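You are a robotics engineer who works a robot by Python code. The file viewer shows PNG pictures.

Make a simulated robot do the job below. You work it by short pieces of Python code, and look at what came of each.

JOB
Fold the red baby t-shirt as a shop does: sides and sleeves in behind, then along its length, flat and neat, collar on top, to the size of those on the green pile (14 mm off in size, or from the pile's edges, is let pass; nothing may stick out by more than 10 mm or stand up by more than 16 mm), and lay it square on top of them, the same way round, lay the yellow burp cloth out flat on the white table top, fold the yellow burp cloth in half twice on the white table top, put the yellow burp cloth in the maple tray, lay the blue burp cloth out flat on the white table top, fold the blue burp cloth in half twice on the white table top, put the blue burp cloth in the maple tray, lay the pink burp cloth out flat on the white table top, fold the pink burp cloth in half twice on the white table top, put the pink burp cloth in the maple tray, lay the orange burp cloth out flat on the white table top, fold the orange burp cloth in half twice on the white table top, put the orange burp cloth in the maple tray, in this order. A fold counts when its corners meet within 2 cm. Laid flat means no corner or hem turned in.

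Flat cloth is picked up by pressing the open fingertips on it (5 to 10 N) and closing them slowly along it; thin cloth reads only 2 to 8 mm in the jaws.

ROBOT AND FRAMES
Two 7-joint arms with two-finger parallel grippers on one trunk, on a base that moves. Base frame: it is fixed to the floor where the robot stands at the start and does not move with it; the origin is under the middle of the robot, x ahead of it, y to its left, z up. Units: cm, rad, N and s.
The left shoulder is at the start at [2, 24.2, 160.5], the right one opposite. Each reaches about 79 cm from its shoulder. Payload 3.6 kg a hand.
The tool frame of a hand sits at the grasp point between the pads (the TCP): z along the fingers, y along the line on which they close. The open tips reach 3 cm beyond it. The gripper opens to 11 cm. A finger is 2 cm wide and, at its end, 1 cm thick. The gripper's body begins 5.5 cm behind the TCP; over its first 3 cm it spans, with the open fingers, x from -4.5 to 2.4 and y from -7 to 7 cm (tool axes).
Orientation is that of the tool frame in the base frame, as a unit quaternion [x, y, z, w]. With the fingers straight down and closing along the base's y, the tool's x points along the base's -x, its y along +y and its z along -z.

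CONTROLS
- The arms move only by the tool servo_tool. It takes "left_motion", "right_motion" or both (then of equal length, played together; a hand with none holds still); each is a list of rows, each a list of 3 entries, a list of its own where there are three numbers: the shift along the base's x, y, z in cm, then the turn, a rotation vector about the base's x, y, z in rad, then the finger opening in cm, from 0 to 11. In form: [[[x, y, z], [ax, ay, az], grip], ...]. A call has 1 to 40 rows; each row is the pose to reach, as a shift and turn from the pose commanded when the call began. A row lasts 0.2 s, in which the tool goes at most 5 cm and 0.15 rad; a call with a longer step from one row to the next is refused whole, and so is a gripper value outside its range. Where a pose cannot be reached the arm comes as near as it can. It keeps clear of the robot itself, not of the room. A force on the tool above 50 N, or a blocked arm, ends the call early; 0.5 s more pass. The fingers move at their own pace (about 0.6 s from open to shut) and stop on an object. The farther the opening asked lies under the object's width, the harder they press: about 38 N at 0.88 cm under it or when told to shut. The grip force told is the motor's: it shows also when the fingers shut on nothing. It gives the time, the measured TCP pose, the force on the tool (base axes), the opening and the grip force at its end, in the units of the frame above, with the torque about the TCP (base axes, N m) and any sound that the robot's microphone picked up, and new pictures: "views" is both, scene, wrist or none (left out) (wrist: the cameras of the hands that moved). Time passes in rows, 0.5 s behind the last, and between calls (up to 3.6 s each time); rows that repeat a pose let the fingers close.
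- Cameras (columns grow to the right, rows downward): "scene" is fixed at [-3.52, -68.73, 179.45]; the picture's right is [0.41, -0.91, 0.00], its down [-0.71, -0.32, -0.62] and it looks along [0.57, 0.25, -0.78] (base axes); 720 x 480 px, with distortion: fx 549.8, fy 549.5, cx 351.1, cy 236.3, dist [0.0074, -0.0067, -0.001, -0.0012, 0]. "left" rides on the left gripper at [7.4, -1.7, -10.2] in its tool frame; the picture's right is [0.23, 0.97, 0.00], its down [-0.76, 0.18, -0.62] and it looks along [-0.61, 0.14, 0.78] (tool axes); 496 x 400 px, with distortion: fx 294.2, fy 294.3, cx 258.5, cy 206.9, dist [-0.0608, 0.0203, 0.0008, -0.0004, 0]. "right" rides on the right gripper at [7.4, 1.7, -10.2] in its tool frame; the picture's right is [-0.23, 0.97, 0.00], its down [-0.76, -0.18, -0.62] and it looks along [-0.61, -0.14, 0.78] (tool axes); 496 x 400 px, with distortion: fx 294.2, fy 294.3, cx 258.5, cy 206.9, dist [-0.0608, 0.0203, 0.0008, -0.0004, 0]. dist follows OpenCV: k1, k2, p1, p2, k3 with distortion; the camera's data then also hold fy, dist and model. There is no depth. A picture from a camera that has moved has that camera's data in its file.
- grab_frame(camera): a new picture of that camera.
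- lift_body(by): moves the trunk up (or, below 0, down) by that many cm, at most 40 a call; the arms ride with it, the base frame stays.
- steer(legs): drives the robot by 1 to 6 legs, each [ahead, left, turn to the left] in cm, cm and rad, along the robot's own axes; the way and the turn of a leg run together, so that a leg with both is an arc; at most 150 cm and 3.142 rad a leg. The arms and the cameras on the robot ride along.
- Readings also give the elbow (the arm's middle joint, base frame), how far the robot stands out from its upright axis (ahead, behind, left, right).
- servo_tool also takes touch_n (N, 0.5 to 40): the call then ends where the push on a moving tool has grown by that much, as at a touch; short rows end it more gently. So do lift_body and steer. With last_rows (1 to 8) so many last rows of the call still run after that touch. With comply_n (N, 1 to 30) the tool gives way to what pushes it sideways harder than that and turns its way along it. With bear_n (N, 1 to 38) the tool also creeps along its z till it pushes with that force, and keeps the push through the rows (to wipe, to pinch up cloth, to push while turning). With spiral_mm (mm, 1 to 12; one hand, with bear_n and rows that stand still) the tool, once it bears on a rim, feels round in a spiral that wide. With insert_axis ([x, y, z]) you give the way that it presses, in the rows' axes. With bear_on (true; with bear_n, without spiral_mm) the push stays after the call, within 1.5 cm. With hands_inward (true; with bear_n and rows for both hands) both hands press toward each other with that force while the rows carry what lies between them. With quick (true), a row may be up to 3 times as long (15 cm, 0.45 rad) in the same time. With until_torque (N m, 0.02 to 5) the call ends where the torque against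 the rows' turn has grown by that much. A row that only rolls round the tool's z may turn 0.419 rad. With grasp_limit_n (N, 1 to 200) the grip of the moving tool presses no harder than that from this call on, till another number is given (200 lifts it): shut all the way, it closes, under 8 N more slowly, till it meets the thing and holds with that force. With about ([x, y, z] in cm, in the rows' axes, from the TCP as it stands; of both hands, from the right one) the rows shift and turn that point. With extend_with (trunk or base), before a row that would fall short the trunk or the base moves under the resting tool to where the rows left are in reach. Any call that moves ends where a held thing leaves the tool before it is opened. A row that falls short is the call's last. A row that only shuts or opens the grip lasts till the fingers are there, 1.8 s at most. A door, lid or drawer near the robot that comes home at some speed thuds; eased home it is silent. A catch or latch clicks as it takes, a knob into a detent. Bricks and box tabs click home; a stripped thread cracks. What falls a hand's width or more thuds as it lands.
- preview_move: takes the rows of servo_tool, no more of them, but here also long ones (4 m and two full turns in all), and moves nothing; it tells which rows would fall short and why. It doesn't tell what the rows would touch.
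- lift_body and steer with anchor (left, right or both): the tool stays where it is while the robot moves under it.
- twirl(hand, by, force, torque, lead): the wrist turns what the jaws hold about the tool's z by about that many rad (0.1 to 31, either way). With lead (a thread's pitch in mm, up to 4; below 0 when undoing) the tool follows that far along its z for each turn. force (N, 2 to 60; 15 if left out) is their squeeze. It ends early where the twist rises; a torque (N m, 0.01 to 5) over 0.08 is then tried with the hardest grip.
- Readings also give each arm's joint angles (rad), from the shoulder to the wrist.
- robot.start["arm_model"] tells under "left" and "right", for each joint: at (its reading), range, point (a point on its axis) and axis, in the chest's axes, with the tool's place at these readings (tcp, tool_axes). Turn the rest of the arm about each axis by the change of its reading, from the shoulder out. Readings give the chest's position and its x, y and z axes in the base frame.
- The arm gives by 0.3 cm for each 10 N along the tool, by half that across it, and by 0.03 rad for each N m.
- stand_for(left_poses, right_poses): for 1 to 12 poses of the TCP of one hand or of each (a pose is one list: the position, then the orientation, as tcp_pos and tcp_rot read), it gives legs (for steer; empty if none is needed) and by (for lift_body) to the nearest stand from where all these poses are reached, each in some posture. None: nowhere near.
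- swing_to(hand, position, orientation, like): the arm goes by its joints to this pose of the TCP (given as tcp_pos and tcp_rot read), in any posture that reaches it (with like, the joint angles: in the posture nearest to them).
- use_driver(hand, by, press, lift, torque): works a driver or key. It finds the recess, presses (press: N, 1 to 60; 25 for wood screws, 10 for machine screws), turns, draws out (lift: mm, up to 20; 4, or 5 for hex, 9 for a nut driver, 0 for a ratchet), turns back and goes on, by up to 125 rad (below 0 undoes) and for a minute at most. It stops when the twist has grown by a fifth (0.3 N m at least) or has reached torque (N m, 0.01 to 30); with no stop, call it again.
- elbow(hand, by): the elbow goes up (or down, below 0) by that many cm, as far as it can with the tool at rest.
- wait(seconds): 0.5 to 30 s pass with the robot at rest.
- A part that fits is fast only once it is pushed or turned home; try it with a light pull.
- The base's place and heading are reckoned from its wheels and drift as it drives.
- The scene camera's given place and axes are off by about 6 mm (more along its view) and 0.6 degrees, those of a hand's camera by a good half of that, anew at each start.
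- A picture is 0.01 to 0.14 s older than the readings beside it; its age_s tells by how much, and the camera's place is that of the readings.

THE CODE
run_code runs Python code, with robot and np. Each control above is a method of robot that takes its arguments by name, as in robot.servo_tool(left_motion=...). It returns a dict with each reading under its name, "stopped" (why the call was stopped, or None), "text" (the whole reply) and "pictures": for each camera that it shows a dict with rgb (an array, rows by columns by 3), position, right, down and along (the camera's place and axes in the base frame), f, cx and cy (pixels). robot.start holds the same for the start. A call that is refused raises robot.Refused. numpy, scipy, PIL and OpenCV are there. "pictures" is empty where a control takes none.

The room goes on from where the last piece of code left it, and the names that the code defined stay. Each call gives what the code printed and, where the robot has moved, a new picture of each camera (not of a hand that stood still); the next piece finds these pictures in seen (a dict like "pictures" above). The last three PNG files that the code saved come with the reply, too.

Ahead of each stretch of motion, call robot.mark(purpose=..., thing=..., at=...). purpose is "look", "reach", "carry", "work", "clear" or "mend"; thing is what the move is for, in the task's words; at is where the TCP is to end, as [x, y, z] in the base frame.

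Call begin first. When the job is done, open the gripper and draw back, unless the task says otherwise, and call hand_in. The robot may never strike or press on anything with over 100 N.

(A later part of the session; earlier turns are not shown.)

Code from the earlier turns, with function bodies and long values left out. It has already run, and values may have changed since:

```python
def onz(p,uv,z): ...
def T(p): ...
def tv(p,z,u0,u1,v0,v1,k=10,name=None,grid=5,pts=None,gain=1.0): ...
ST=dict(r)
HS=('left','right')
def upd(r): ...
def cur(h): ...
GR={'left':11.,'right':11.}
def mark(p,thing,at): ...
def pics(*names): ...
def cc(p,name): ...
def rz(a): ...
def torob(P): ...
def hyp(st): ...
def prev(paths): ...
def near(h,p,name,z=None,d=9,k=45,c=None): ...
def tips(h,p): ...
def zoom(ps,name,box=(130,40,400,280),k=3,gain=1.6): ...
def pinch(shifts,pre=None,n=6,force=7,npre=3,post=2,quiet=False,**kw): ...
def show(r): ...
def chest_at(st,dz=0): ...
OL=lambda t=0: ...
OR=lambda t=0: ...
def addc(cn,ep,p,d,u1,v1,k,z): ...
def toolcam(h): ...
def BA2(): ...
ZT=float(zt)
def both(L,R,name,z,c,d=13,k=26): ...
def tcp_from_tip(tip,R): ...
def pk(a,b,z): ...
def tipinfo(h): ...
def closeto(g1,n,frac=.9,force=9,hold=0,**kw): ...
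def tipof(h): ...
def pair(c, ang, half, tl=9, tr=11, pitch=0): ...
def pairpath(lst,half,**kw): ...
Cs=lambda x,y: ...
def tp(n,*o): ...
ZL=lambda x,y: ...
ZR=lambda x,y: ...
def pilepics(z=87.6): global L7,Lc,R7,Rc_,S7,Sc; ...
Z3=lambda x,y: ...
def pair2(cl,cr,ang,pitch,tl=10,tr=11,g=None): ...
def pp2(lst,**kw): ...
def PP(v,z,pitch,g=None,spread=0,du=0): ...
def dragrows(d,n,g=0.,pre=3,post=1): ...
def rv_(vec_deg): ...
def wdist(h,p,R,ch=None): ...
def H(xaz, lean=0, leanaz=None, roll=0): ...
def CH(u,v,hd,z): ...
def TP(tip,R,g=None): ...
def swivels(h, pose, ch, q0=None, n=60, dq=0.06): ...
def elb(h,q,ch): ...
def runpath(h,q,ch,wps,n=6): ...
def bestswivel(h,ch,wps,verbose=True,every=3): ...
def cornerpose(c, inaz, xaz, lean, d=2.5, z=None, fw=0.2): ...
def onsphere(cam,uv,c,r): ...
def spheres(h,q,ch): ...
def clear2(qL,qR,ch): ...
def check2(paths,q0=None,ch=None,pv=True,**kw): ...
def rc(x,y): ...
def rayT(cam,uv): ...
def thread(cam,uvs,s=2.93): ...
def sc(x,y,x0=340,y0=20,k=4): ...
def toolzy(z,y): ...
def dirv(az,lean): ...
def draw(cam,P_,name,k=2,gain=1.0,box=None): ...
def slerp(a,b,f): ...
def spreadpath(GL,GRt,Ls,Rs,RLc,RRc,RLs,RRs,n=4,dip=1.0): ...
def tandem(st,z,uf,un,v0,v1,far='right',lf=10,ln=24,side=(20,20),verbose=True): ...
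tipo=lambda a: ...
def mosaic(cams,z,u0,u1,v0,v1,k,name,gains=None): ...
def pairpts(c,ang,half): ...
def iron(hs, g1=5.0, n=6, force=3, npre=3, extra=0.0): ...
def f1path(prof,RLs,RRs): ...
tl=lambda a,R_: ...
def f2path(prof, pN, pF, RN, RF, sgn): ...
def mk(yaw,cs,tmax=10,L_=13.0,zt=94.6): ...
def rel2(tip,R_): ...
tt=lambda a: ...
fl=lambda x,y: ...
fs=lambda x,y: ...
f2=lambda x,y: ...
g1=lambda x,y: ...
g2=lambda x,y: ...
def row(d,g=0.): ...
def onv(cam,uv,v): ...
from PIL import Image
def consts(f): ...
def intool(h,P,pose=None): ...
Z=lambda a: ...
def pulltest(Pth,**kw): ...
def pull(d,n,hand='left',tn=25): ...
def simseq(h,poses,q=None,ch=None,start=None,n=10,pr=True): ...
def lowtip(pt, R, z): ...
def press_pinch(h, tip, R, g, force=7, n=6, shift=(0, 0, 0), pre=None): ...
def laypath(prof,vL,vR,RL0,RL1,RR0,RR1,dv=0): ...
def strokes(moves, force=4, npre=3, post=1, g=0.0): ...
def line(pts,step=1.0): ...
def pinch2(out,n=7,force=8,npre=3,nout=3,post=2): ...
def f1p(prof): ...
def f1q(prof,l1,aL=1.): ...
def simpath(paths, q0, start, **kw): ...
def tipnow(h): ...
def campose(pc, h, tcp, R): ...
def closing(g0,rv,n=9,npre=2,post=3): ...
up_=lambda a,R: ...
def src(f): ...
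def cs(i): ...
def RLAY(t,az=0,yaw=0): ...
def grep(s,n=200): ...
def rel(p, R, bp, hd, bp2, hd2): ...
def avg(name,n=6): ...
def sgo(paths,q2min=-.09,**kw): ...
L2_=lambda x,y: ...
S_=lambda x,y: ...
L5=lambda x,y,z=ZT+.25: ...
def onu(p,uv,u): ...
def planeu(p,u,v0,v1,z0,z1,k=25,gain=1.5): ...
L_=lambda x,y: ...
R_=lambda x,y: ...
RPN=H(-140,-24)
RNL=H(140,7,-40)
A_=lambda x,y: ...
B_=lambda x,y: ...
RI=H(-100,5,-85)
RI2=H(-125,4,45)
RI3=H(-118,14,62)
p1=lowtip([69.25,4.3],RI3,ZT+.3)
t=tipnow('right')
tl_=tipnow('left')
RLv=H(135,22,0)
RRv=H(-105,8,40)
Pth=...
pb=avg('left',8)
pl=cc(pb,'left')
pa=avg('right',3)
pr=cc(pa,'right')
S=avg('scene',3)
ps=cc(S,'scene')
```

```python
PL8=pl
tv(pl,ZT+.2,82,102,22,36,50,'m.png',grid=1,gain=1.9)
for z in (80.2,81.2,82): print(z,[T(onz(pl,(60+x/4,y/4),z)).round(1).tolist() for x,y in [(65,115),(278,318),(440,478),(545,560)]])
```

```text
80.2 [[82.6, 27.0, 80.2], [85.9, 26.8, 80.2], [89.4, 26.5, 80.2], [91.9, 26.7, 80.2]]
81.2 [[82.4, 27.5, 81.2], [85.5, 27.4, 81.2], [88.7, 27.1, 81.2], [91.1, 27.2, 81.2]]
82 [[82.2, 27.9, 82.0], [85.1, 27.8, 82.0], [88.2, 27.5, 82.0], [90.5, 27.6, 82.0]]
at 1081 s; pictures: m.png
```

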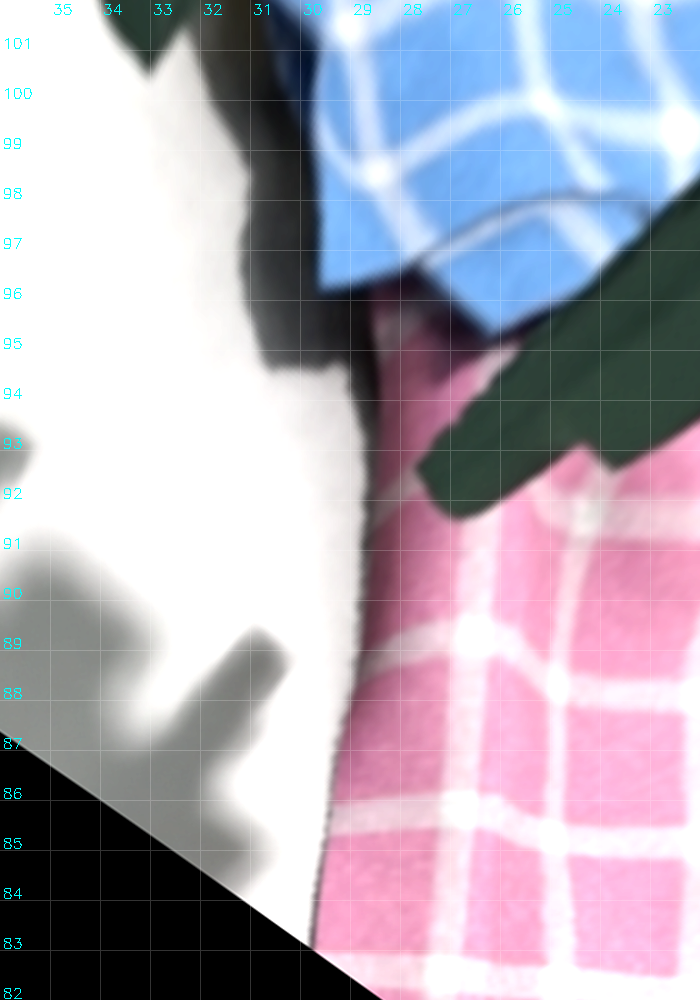

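```python
RH_=H(178,20,-2);pH=lowtip([92.8,28.85],RH_,ZT+.3);pP=lowtip([90.5,10],RPN,ZT+.25)
Pth={'left':[TP(pH+[-1,1.2,3.8],RH_,0),TP(pH+[-.3,.4,1.6],RH_,0),TP(pH,RH_,0)],'right':[TP(pP+[-5,-1,7],slerp(cur('right')[1],RPN,.8),0),TP(pP+[-.8,-.6,2.3],RPN,0),TP(pP+[0,0,.05],RPN,0)]}
check2(Pth,pv=False,step=2.6)
mark('work','pink burp cloth',pH+[0,1.6,3])
r=sgo(Pth,step=2.6,quiet=True)
Pb=pics('left','right')
r=strokes({'left':line([[.2,1.7]],.3),'right':[[0,0,0]]},force=3.5,npre=3,post=2);tipinfo('left')
P=pics('left','right');zoom([Pb[0],P[0]],'b.png',box=(60,0,460,280),k=2.4,gain=1.9);zoom([Pb[1],P[1]],'a.png',box=(160,60,496,280),k=2.6,gain=1.5)
```

```text
left q_end [ 0.66  0.13 -0.27  1.16  0.75 -1.59  0.41] elb [ 57.3  27.5 100.8] | arm max v 38.5, elbow min z 100.5, q2min 0.13 q4min 1.16 q6 -1.81..-1.59 err 0.0
  right q_end [ 1.24  0.1  -1.78  1.2   1.18 -1.06  1.19] elb [ 77.9 -21.  112.1] | arm max v 15.5, elbow min z 112.1, q2min 0.10 q4min 1.20 q6 -1.54..-1.06 err 0.0
  clearance 6.5 (14, 19) row 11
t=1086.5 stopped: None
  > stops so far: 4, the hardest at 51 N
  left [92.84 30.5  83.11] z [ 0.34 -0.01 -0.94] F [-0.09 -1.56  3.  ] op 0.0 29.4 elb [ 57.84  28.14 101.02] q [ 0.68  0.15 -0.26  1.12  0.77 -1.57  0.37]
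  right [90.15  9.97 83.27] z [ 0.31  0.26 -0.91] F [-0.36 -0.52  4.1 ] op 0.0 28.9 elb [ 77.53 -20.81 111.87] q [ 1.23  0.09 -1.77  1.19  1.18 -1.07  1.19]
left pad low edges [[92.91, 30.51, 79.95], [94.79, 30.43, 80.62], [92.91, 30.51, 79.95], [94.79, 30.43, 80.62]]
at 1087 s; pictures: scene, right, left, b.png, a.png
```

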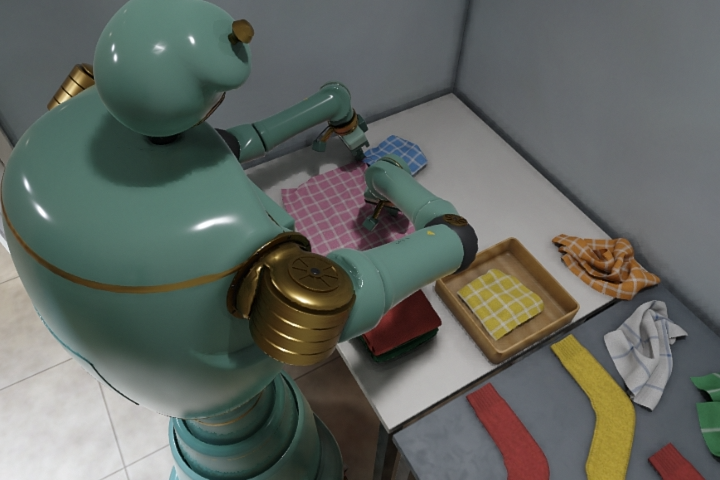

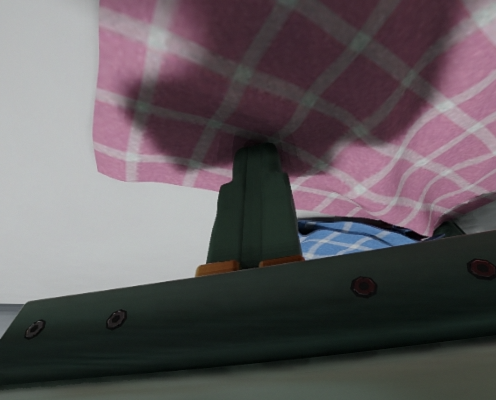

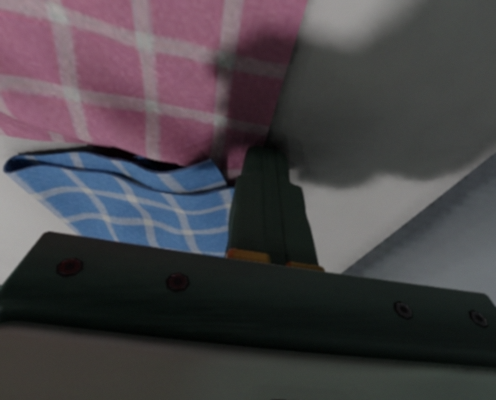

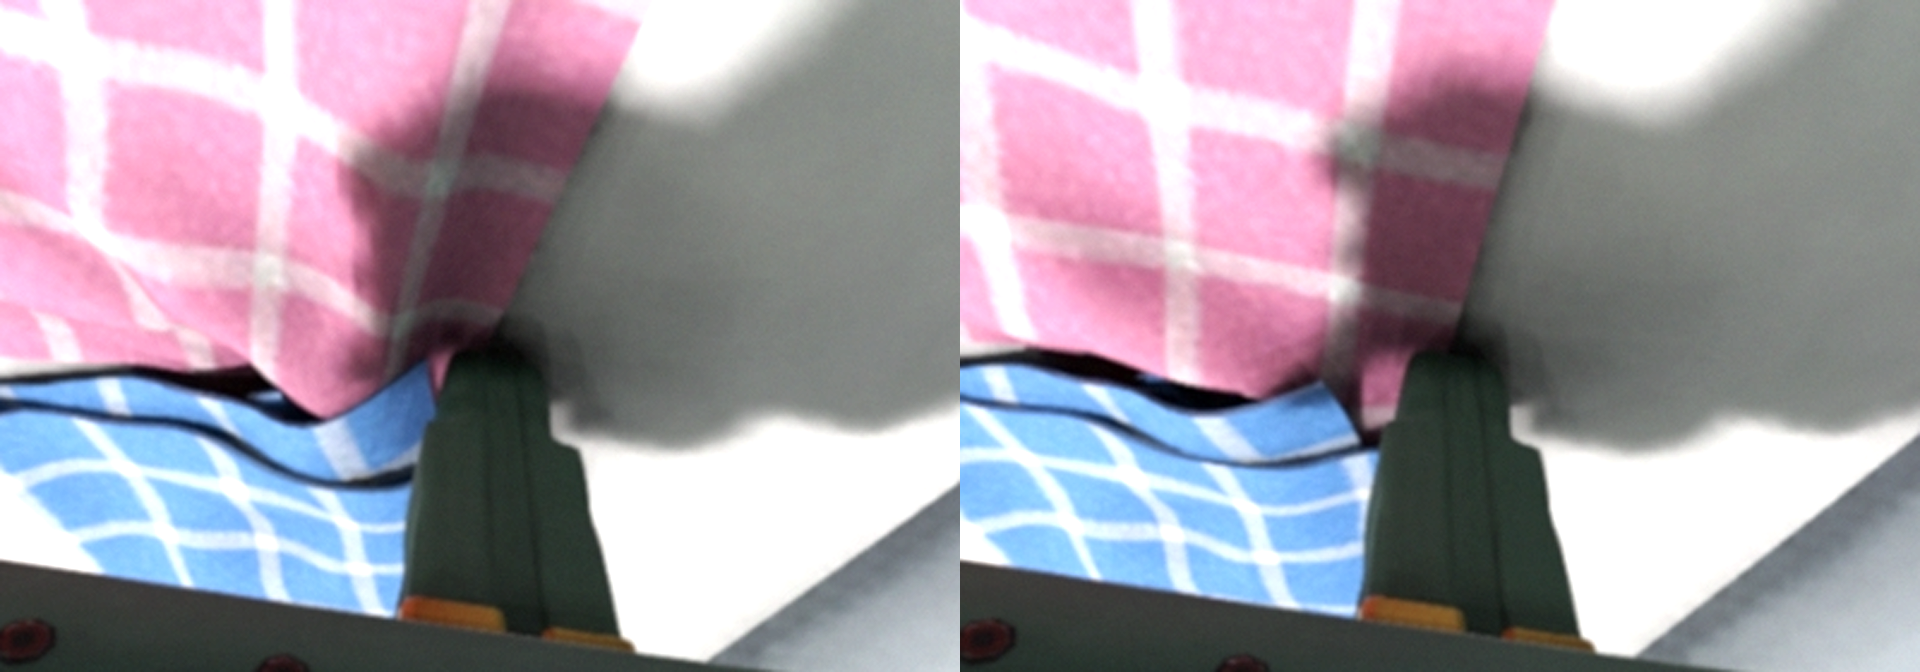

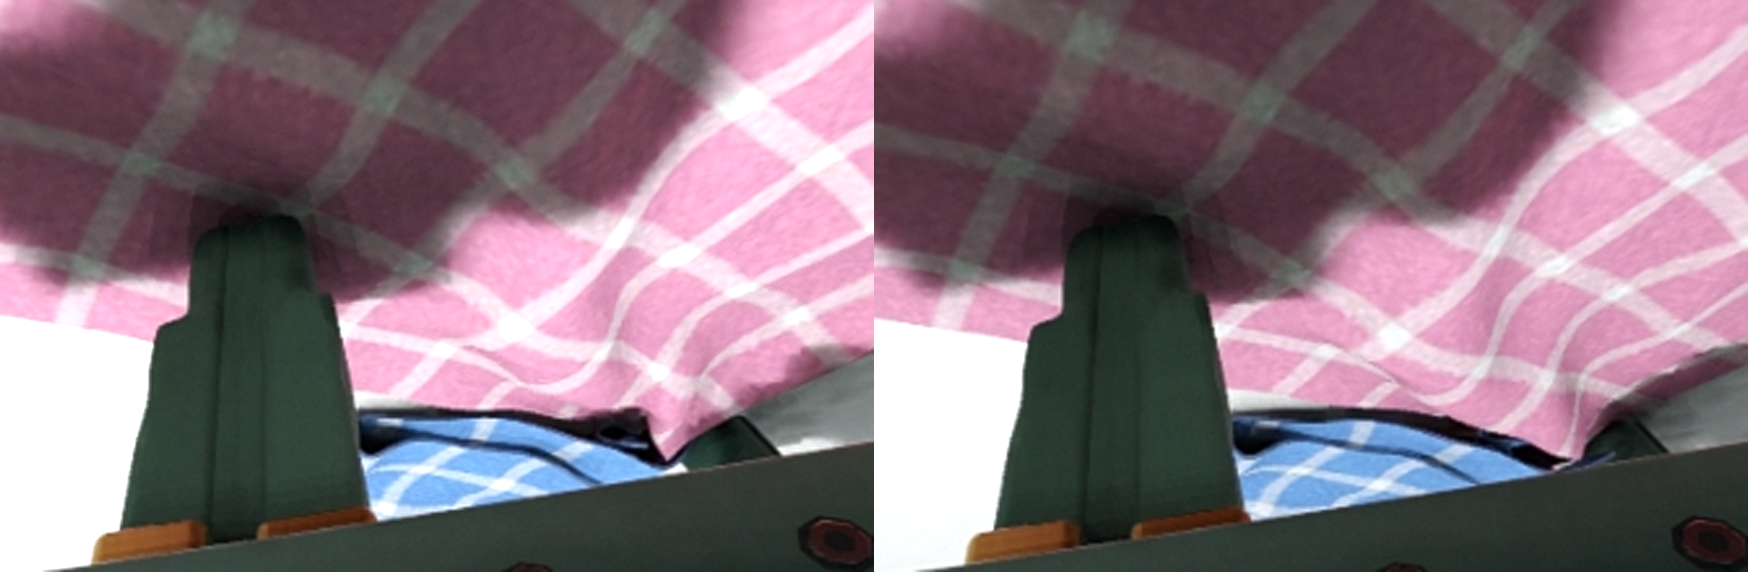

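```python
t=tipnow('left')
mark('work','pink burp cloth',[74,30,84])
r=sgo({'left':[TP(t+[-.4,0,1.2],RH_,0),TP([88,31.5,86],H(150,20,-2),4)]},step=2.2,quiet=True)
PA=avg('left',6);PAc=cc(PA,'left')
RK=H(150,8,-20)
r=sgo({'left':[TP([77,30.5,86],RK,3)]},step=3)
pb=avg('left',6);pl=cc(pb,'left');S=avg('scene',3);ps=cc(S,'scene')
zoom([PA,pb],'b.png',box=(60,0,420,280),k=2.7,gain=1.8);mosaic([PAc,pl,ps],ZT+.2,66,104,18,36,28,'m.png',gains=[1.7,1.7,1.4])
```

```text
t=1091.0 stopped: None
  > stops so far: 4, the hardest at 51 N
  left [76.5  30.61 89.01] z [ 0.12 -0.05 -0.99] F [-0.66 -0.12  0.5 ] op 3.01 0.1 elb [46.79 32.59 97.56] q [ 0.34  0.37 -0.19  1.87  1.41 -2.42  0.51]
  right [90.18 10.   83.27] z [ 0.31  0.26 -0.91] F [ 0.07 -0.94  3.2 ] op 0.0 29.6 elb [ 77.53 -20.81 111.87] q [ 1.23  0.09 -1.77  1.19  1.18 -1.07  1.19]
at 1091 s; pictures: scene, left, b.png, m.png
```

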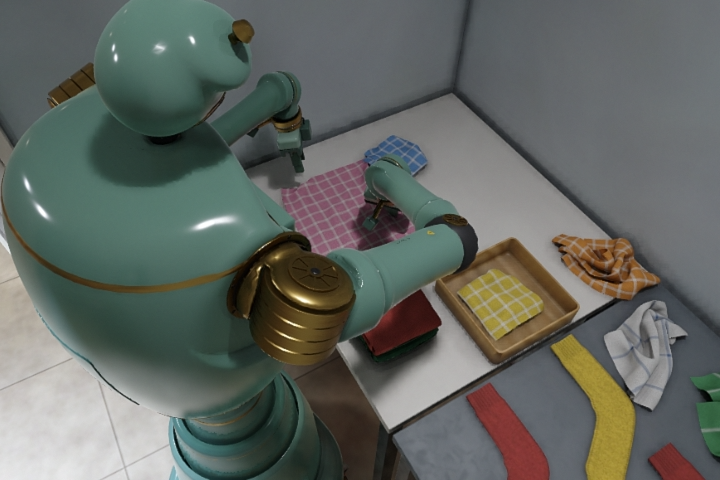

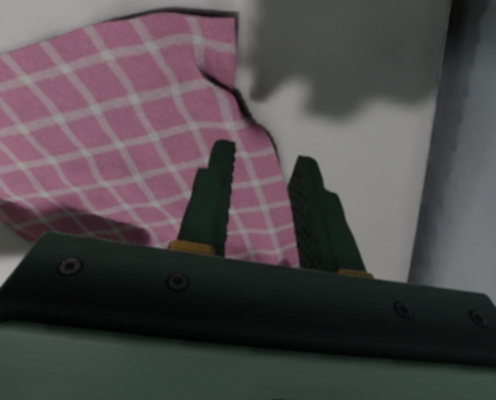

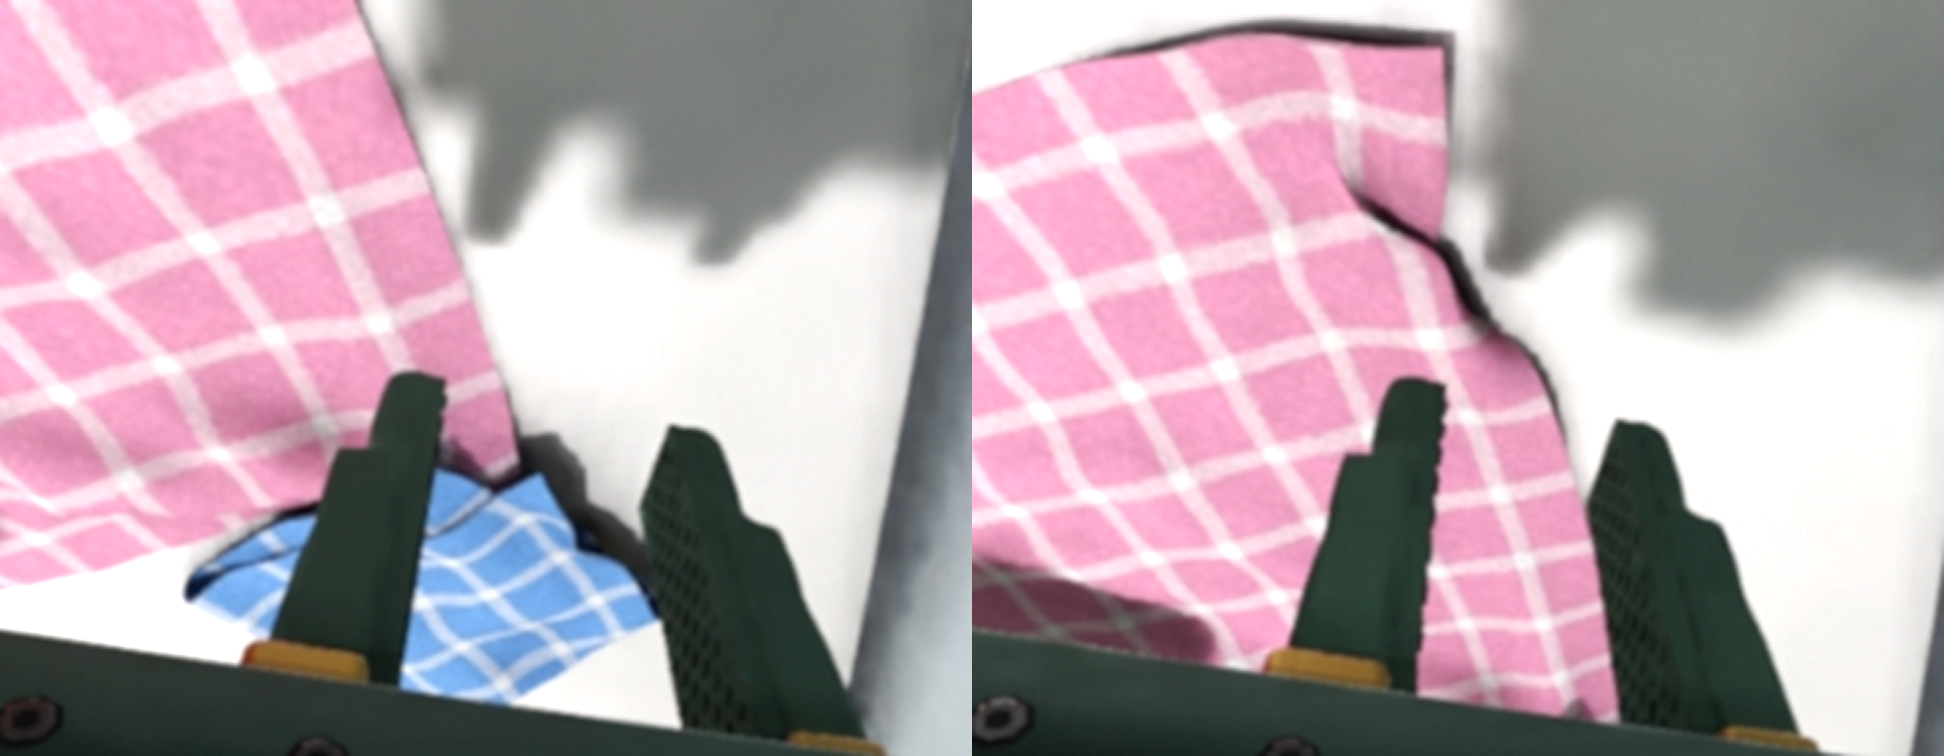

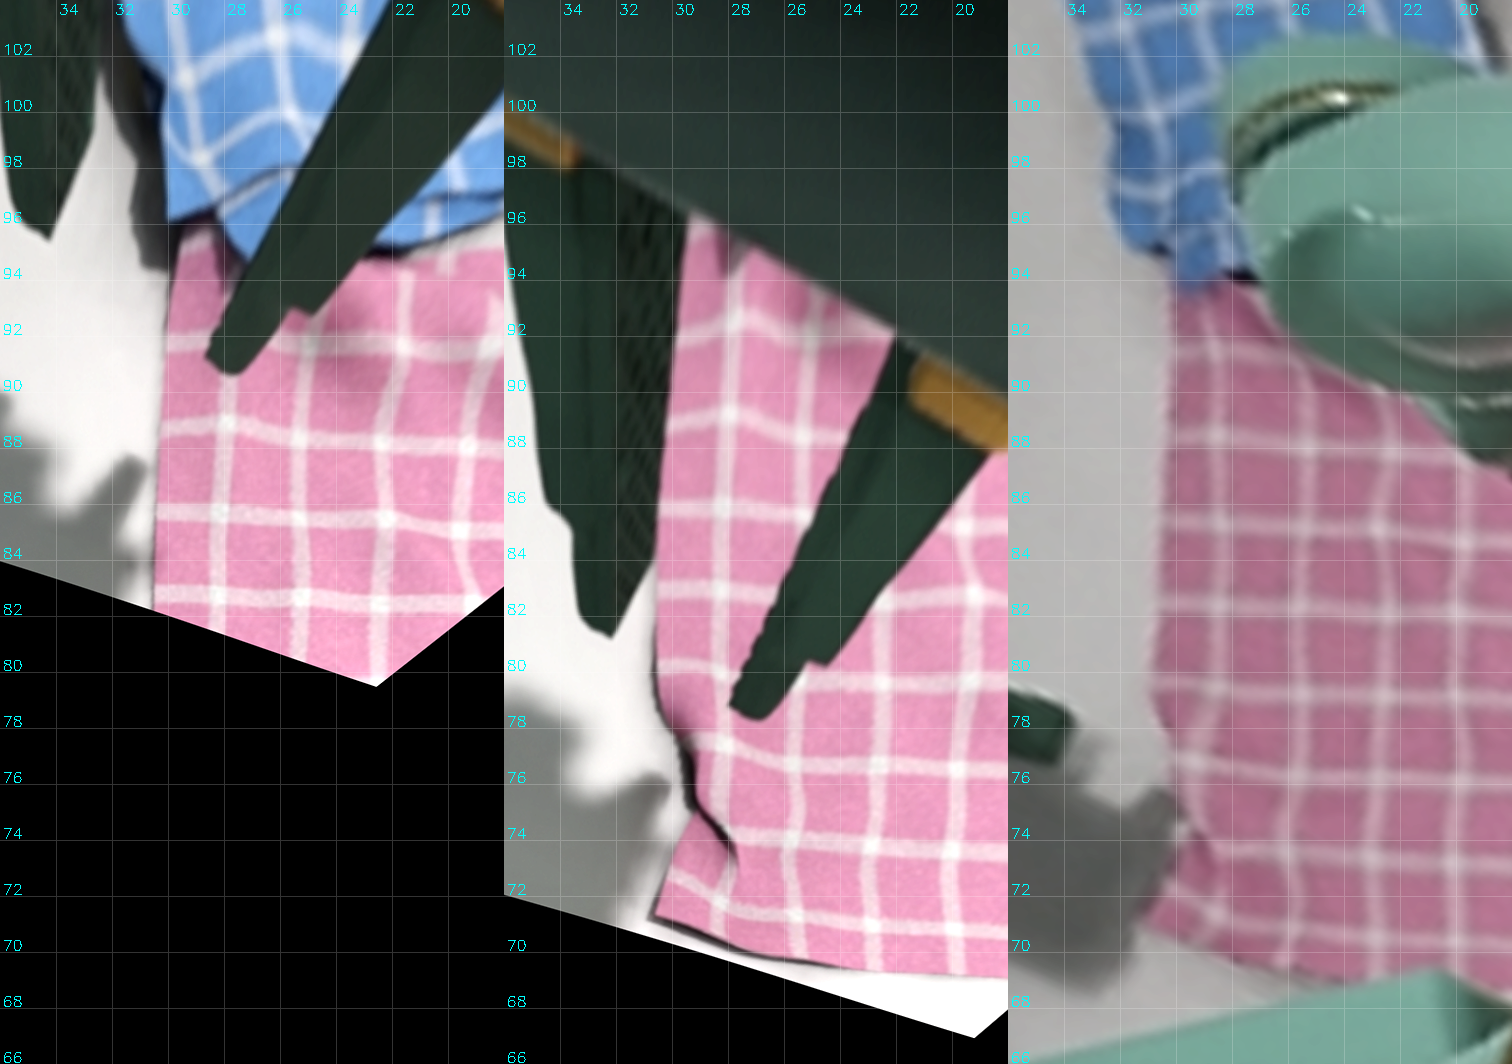

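```python
S0,L0,R0=avg('scene',8),avg('left',4),avg('right',4)
Image.fromarray(S0['rgb']).resize((1440,960),Image.BICUBIC).save('a.png')
mosaic([cc(S0,'scene'),cc(L0,'left'),cc(R0,'right')],ZT+.3,62,114,-4,40,14,'b.png')
Image.fromarray(np.hstack([L0['rgb'],R0['rgb']])).resize((1984,800),Image.BICUBIC).save('c.png')
for h in HS: print(h,tipnow(h).round(1),GR[h],np.round(ST[h+'_joint angles'],2))
```

```text
left [76.9 30.5 86. ] 3.0 [ 0.34  0.37 -0.19  1.87  1.41 -2.42  0.51]
right [91.1 10.8 80.5] 0.0 [ 1.23  0.09 -1.77  1.19  1.18 -1.07  1.19]
at 1091 s; pictures: a.png, b.png, c.png
```

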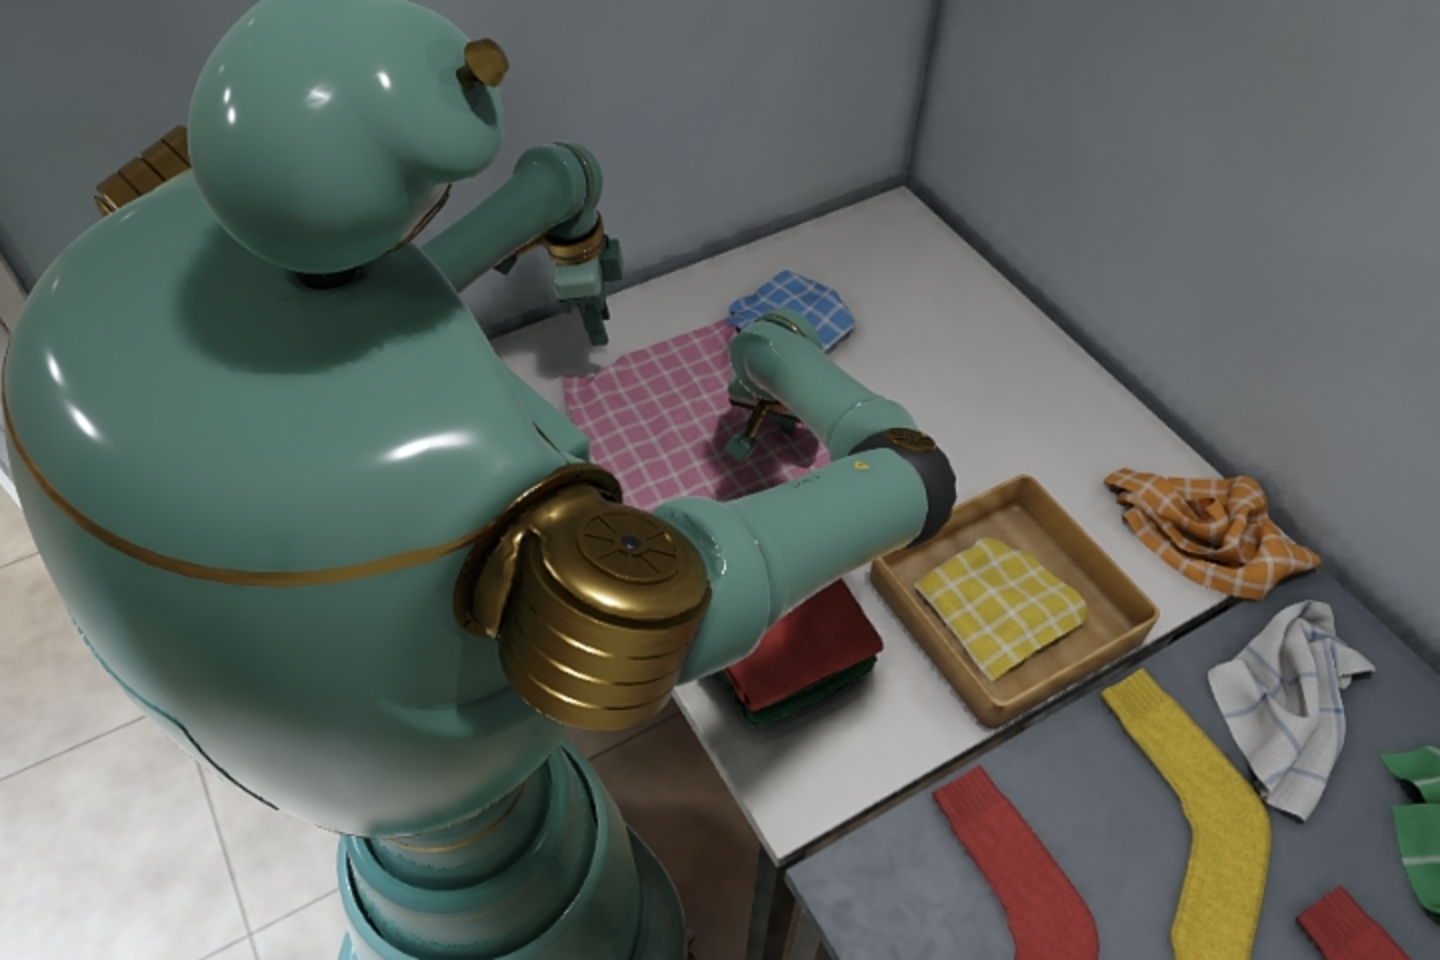

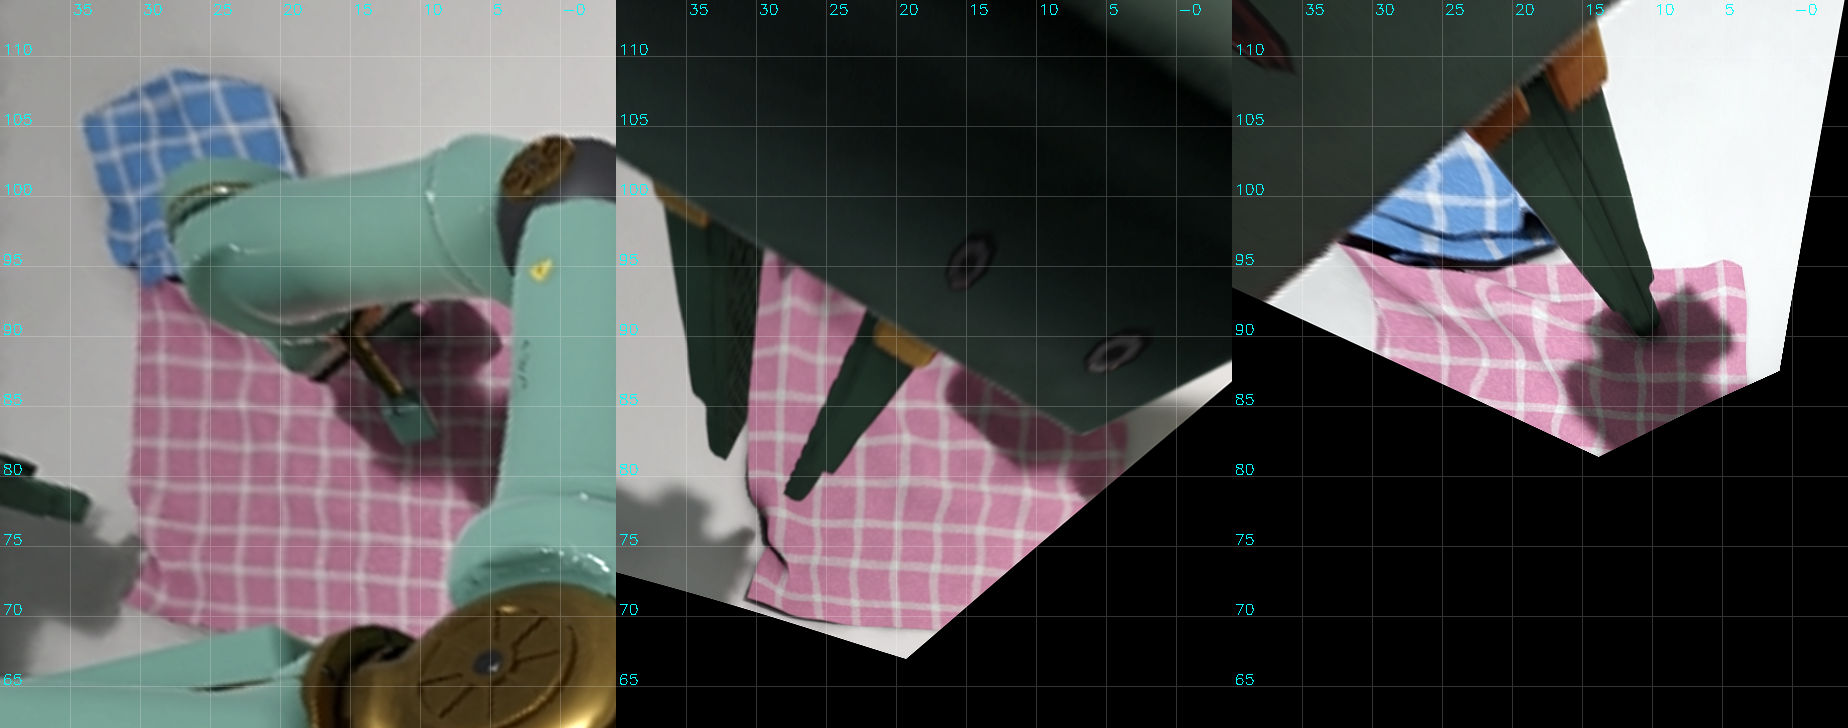

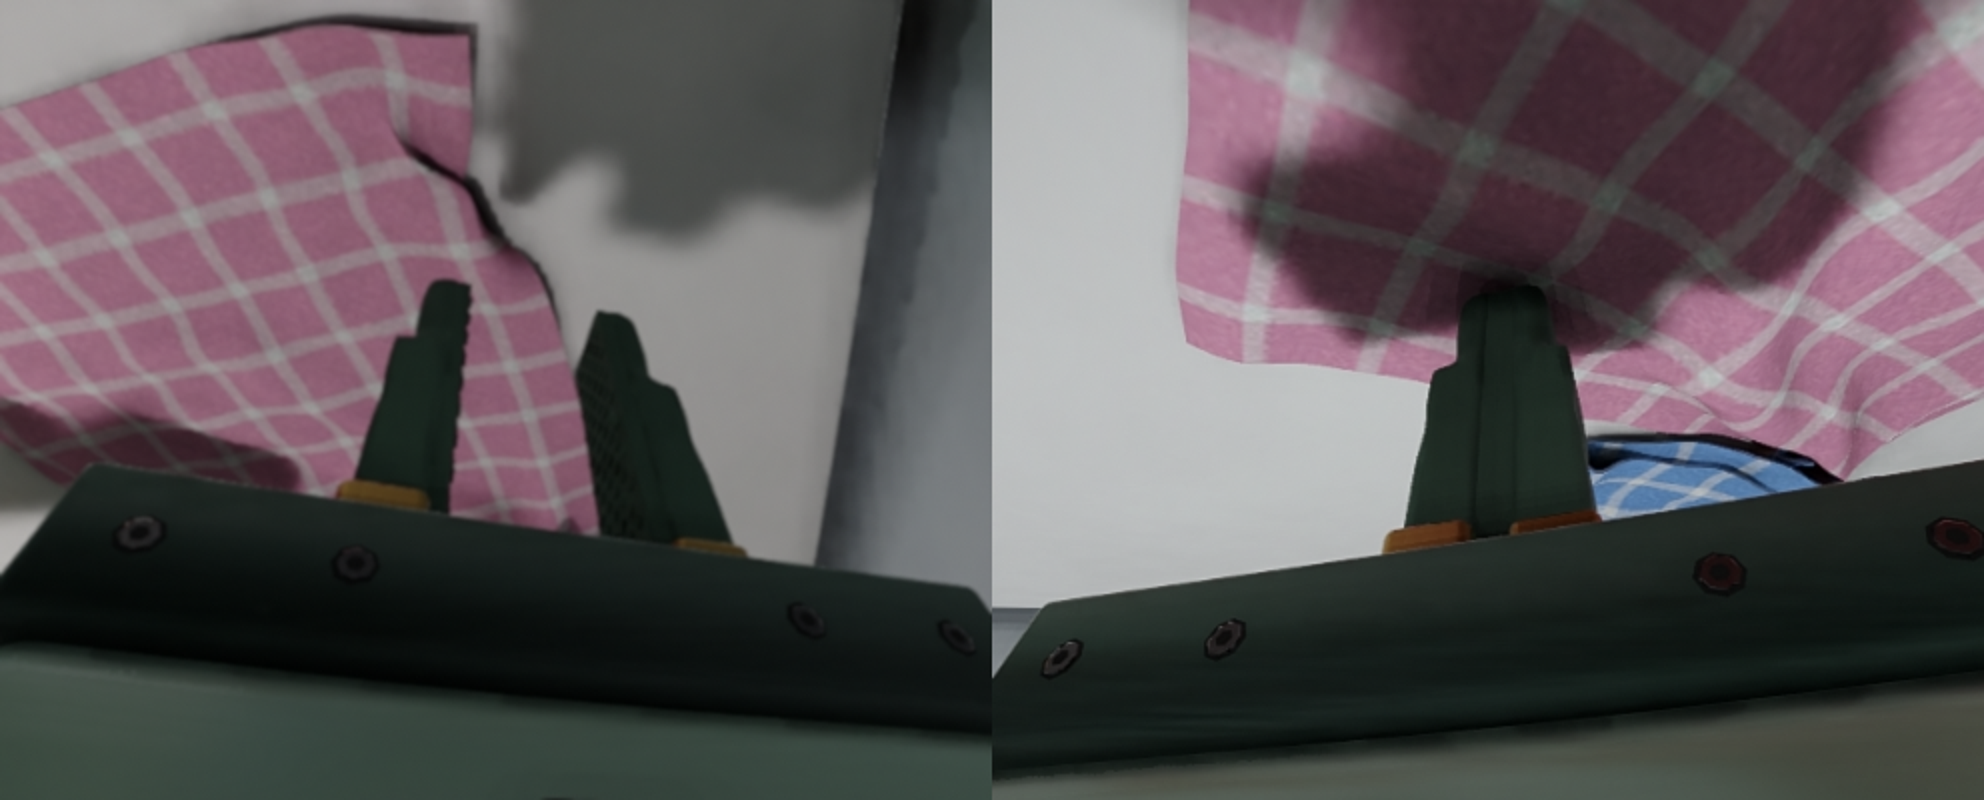

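```python
import glob,os,re
fs=sorted(glob.glob('/workdir/runs/start0/code*'),key=lambda s:int(re.findall(r'(\d+)',os.path.basename(s))[0]))
print(fs[-3:])
for f in fs[-12:-3]:
    print('#####',f);print(open(f).read()[:1500])
near('left',L0,'a.png',z=ZT+.3,d=7,k=60,c=np.array([75,28,0]))
```

```text
[]
at 1091 s; pictures: a.png
```

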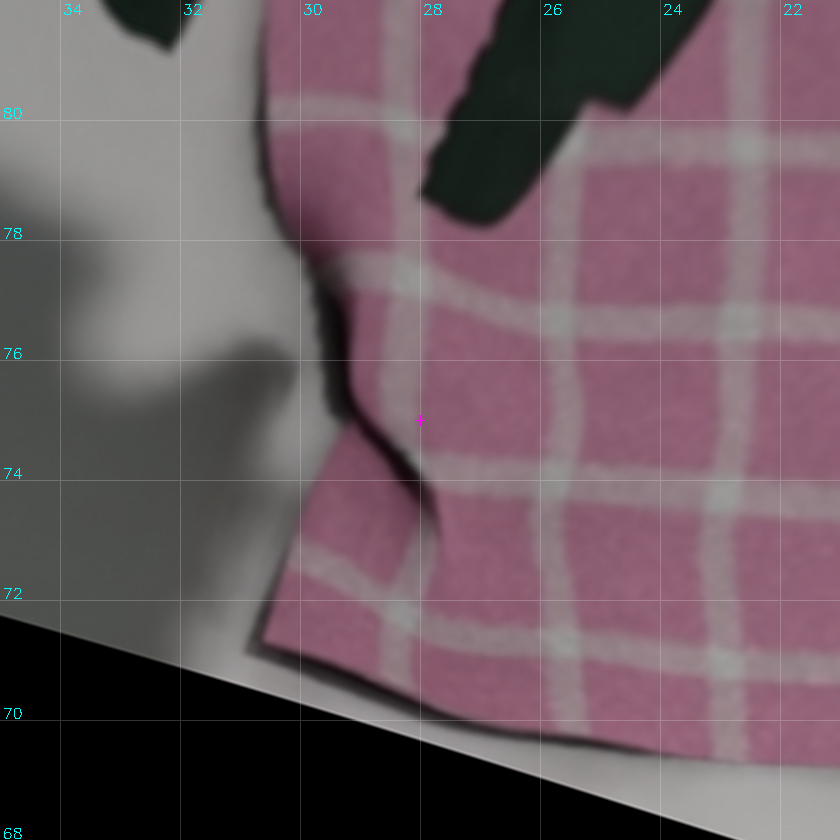

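```python
RS=H(90,7);pS=lowtip([76.6,29.9],RS,ZT+.32)
print(pS)
Pth={'left':[TP(pS+[0,.3,3.2],slerp(cur('left')[1],RS,.85),8.0),TP(pS+[0,0,1.4],RS,8.4),TP(pS,RS,8.4)]}
check2(Pth,step=2.2)
```

```text
[76.6  30.89 80.38]
11 rows: every row is in reach
  left q_end [ 0.42  0.41 -0.45  1.67  1.21 -2.27 -0.53] elb [48.4 33.8 98.8] | arm max v 40.1, elbow min z 97.9, q2min 0.37 q4min 1.67 q6 -2.47..-2.27 err 0.0
  clearance 9.9 (19, 19) row 9
at 1091 s; pictures: scene
```

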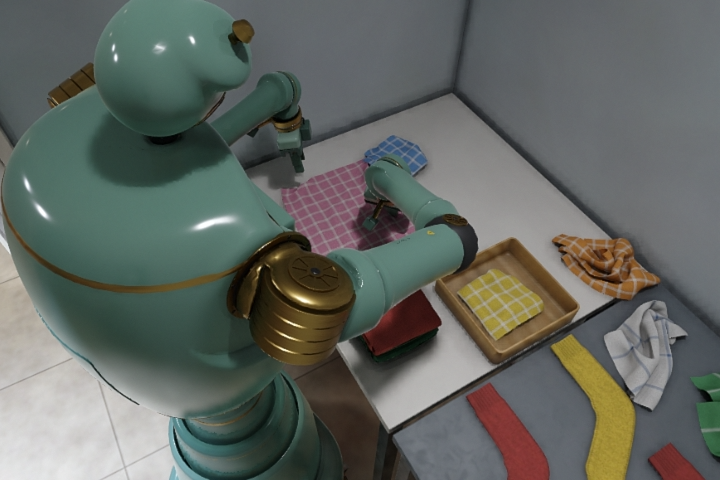

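```python
RS=H(90,5);pS=lowtip([76.5,29.3],RS,ZT+.34)
Pth={'left':[TP(pS+[0,.3,3.2],slerp(cur('left')[1],RS,.85),8.0),TP(pS+[0,0,1.4],RS,8.4),TP(pS,RS,8.4)]}
mark('mend','pink burp cloth',pS+[-1,1,3])
r=sgo(Pth,step=2.2)
pb=avg('left',3);zoom([pb],'b.png',box=(0,0,496,300),k=3,gain=1.7);near('left',pb,'a.png',z=ZT+.3,d=8,k=50,c=np.array([76,28,0]));
```

```text
t=1093.8 stopped: None
  > stops so far: 4, the hardest at 51 N
  left [76.58 30.31 83.36] z [-0.    0.09 -1.  ] F [-0.85 -0.87 -0.5 ] op 8.42 0.1 elb [48.06 33.95 98.6 ] q [ 0.41  0.41 -0.44  1.68  1.24 -2.27 -0.54]
  right [90.18 10.   83.27] z [ 0.31  0.26 -0.91] F [-0.64  0.02  3.2 ] op 0.0 29.6 elb [ 77.53 -20.81 111.87] q [ 1.23  0.09 -1.77  1.19  1.18 -1.07  1.19]
at 1094 s; pictures: scene, left, b.png, a.png
```

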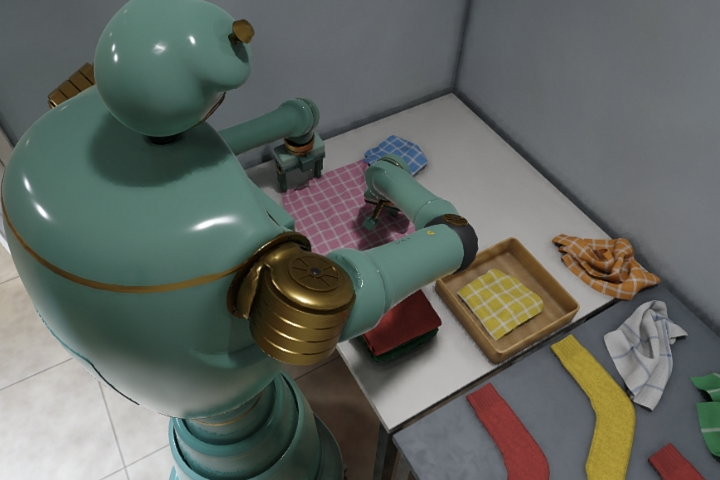

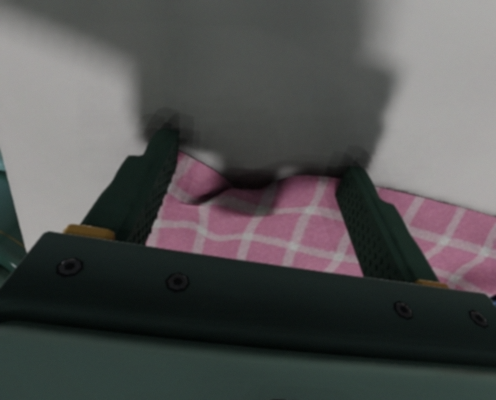

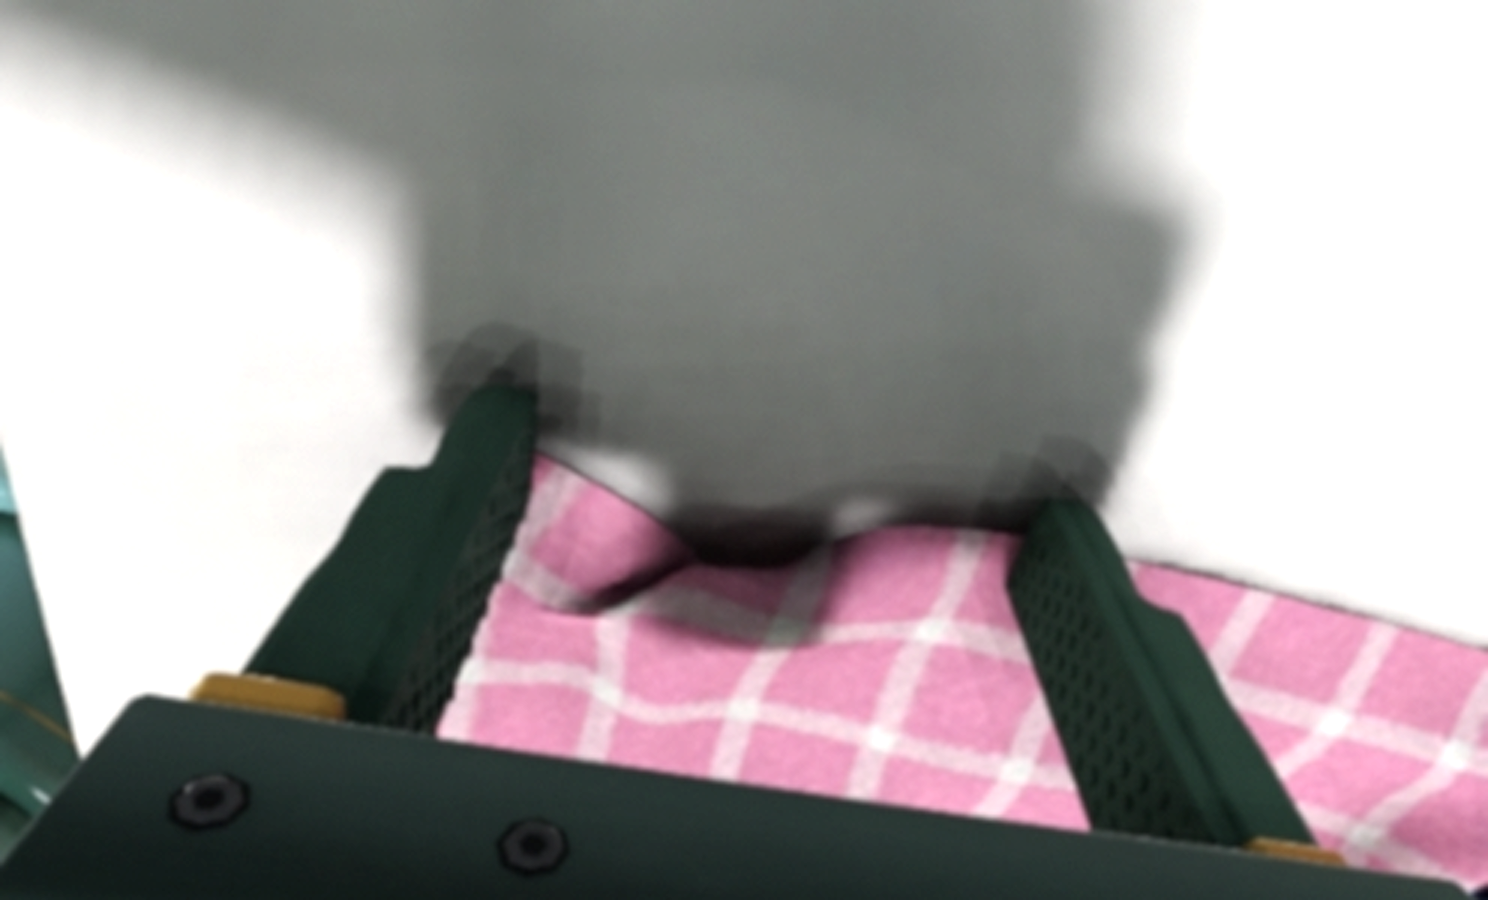

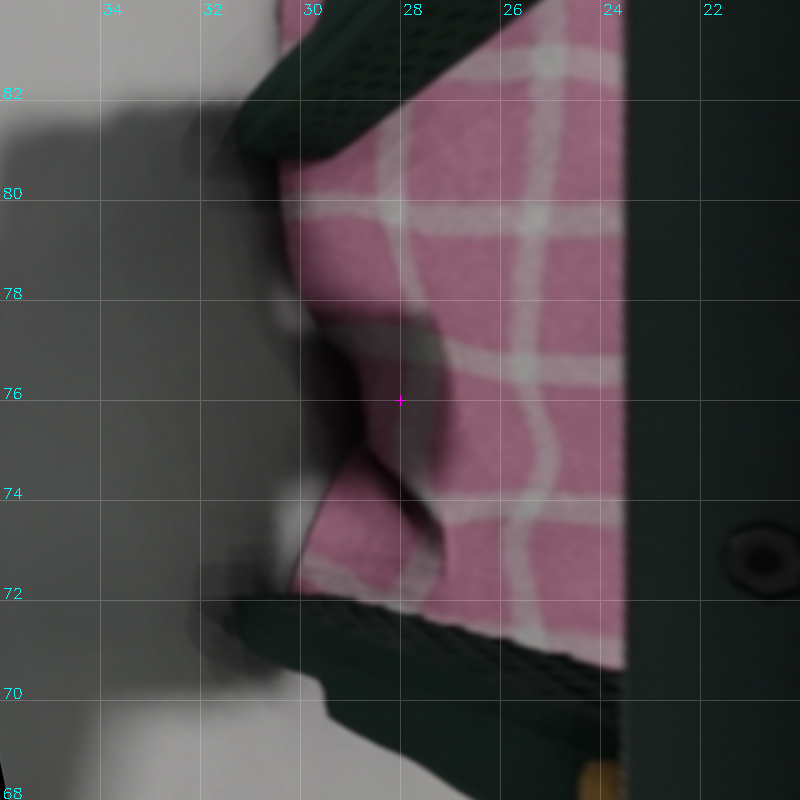

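```python
def spread(h,g1,sh,n=7,force=6,npre=3,post=2):
    g0=GR[h];rw=[row([0,0,0],g0)]*npre+[row(np.array(sh,float)*(i+1)/n,g0+(g1-g0)*(i+1)/n) for i in range(n)]
    rw+= [rw[-1]]*post;r=upd(robot.servo_tool(**{h+'_motion':rw},bear_n=force,views='none'));GR[h]=g1;show(r);return r
r=spread('left',10.9,[-1.2,.8,0],n=7,force=6.5)
pb=avg('left',3);zoom([pb],'b.png',box=(0,0,496,300),k=3,gain=1.7);near('left',pb,'a.png',z=ZT+.3,d=8,k=50,c=np.array([76,28,0]));
```

```text
t=1096.4 stopped: None
  > stops so far: 4, the hardest at 51 N
  left [75.44 30.93 83.26] z [ 0.    0.08 -1.  ] F [ 1.23 -0.83  5.6 ] op 10.79 0.1 elb [46.85 34.73 99.01] q [ 0.38  0.45 -0.42  1.71  1.26 -2.25 -0.56]
  right [90.17 10.   83.27] z [ 0.31  0.26 -0.91] F [ 0.03 -0.72  3.1 ] op 0.0 29.2 elb [ 77.53 -20.81 111.87] q [ 1.23  0.09 -1.77  1.19  1.18 -1.07  1.19]
at 1096 s; pictures: scene, left, b.png, a.png
```

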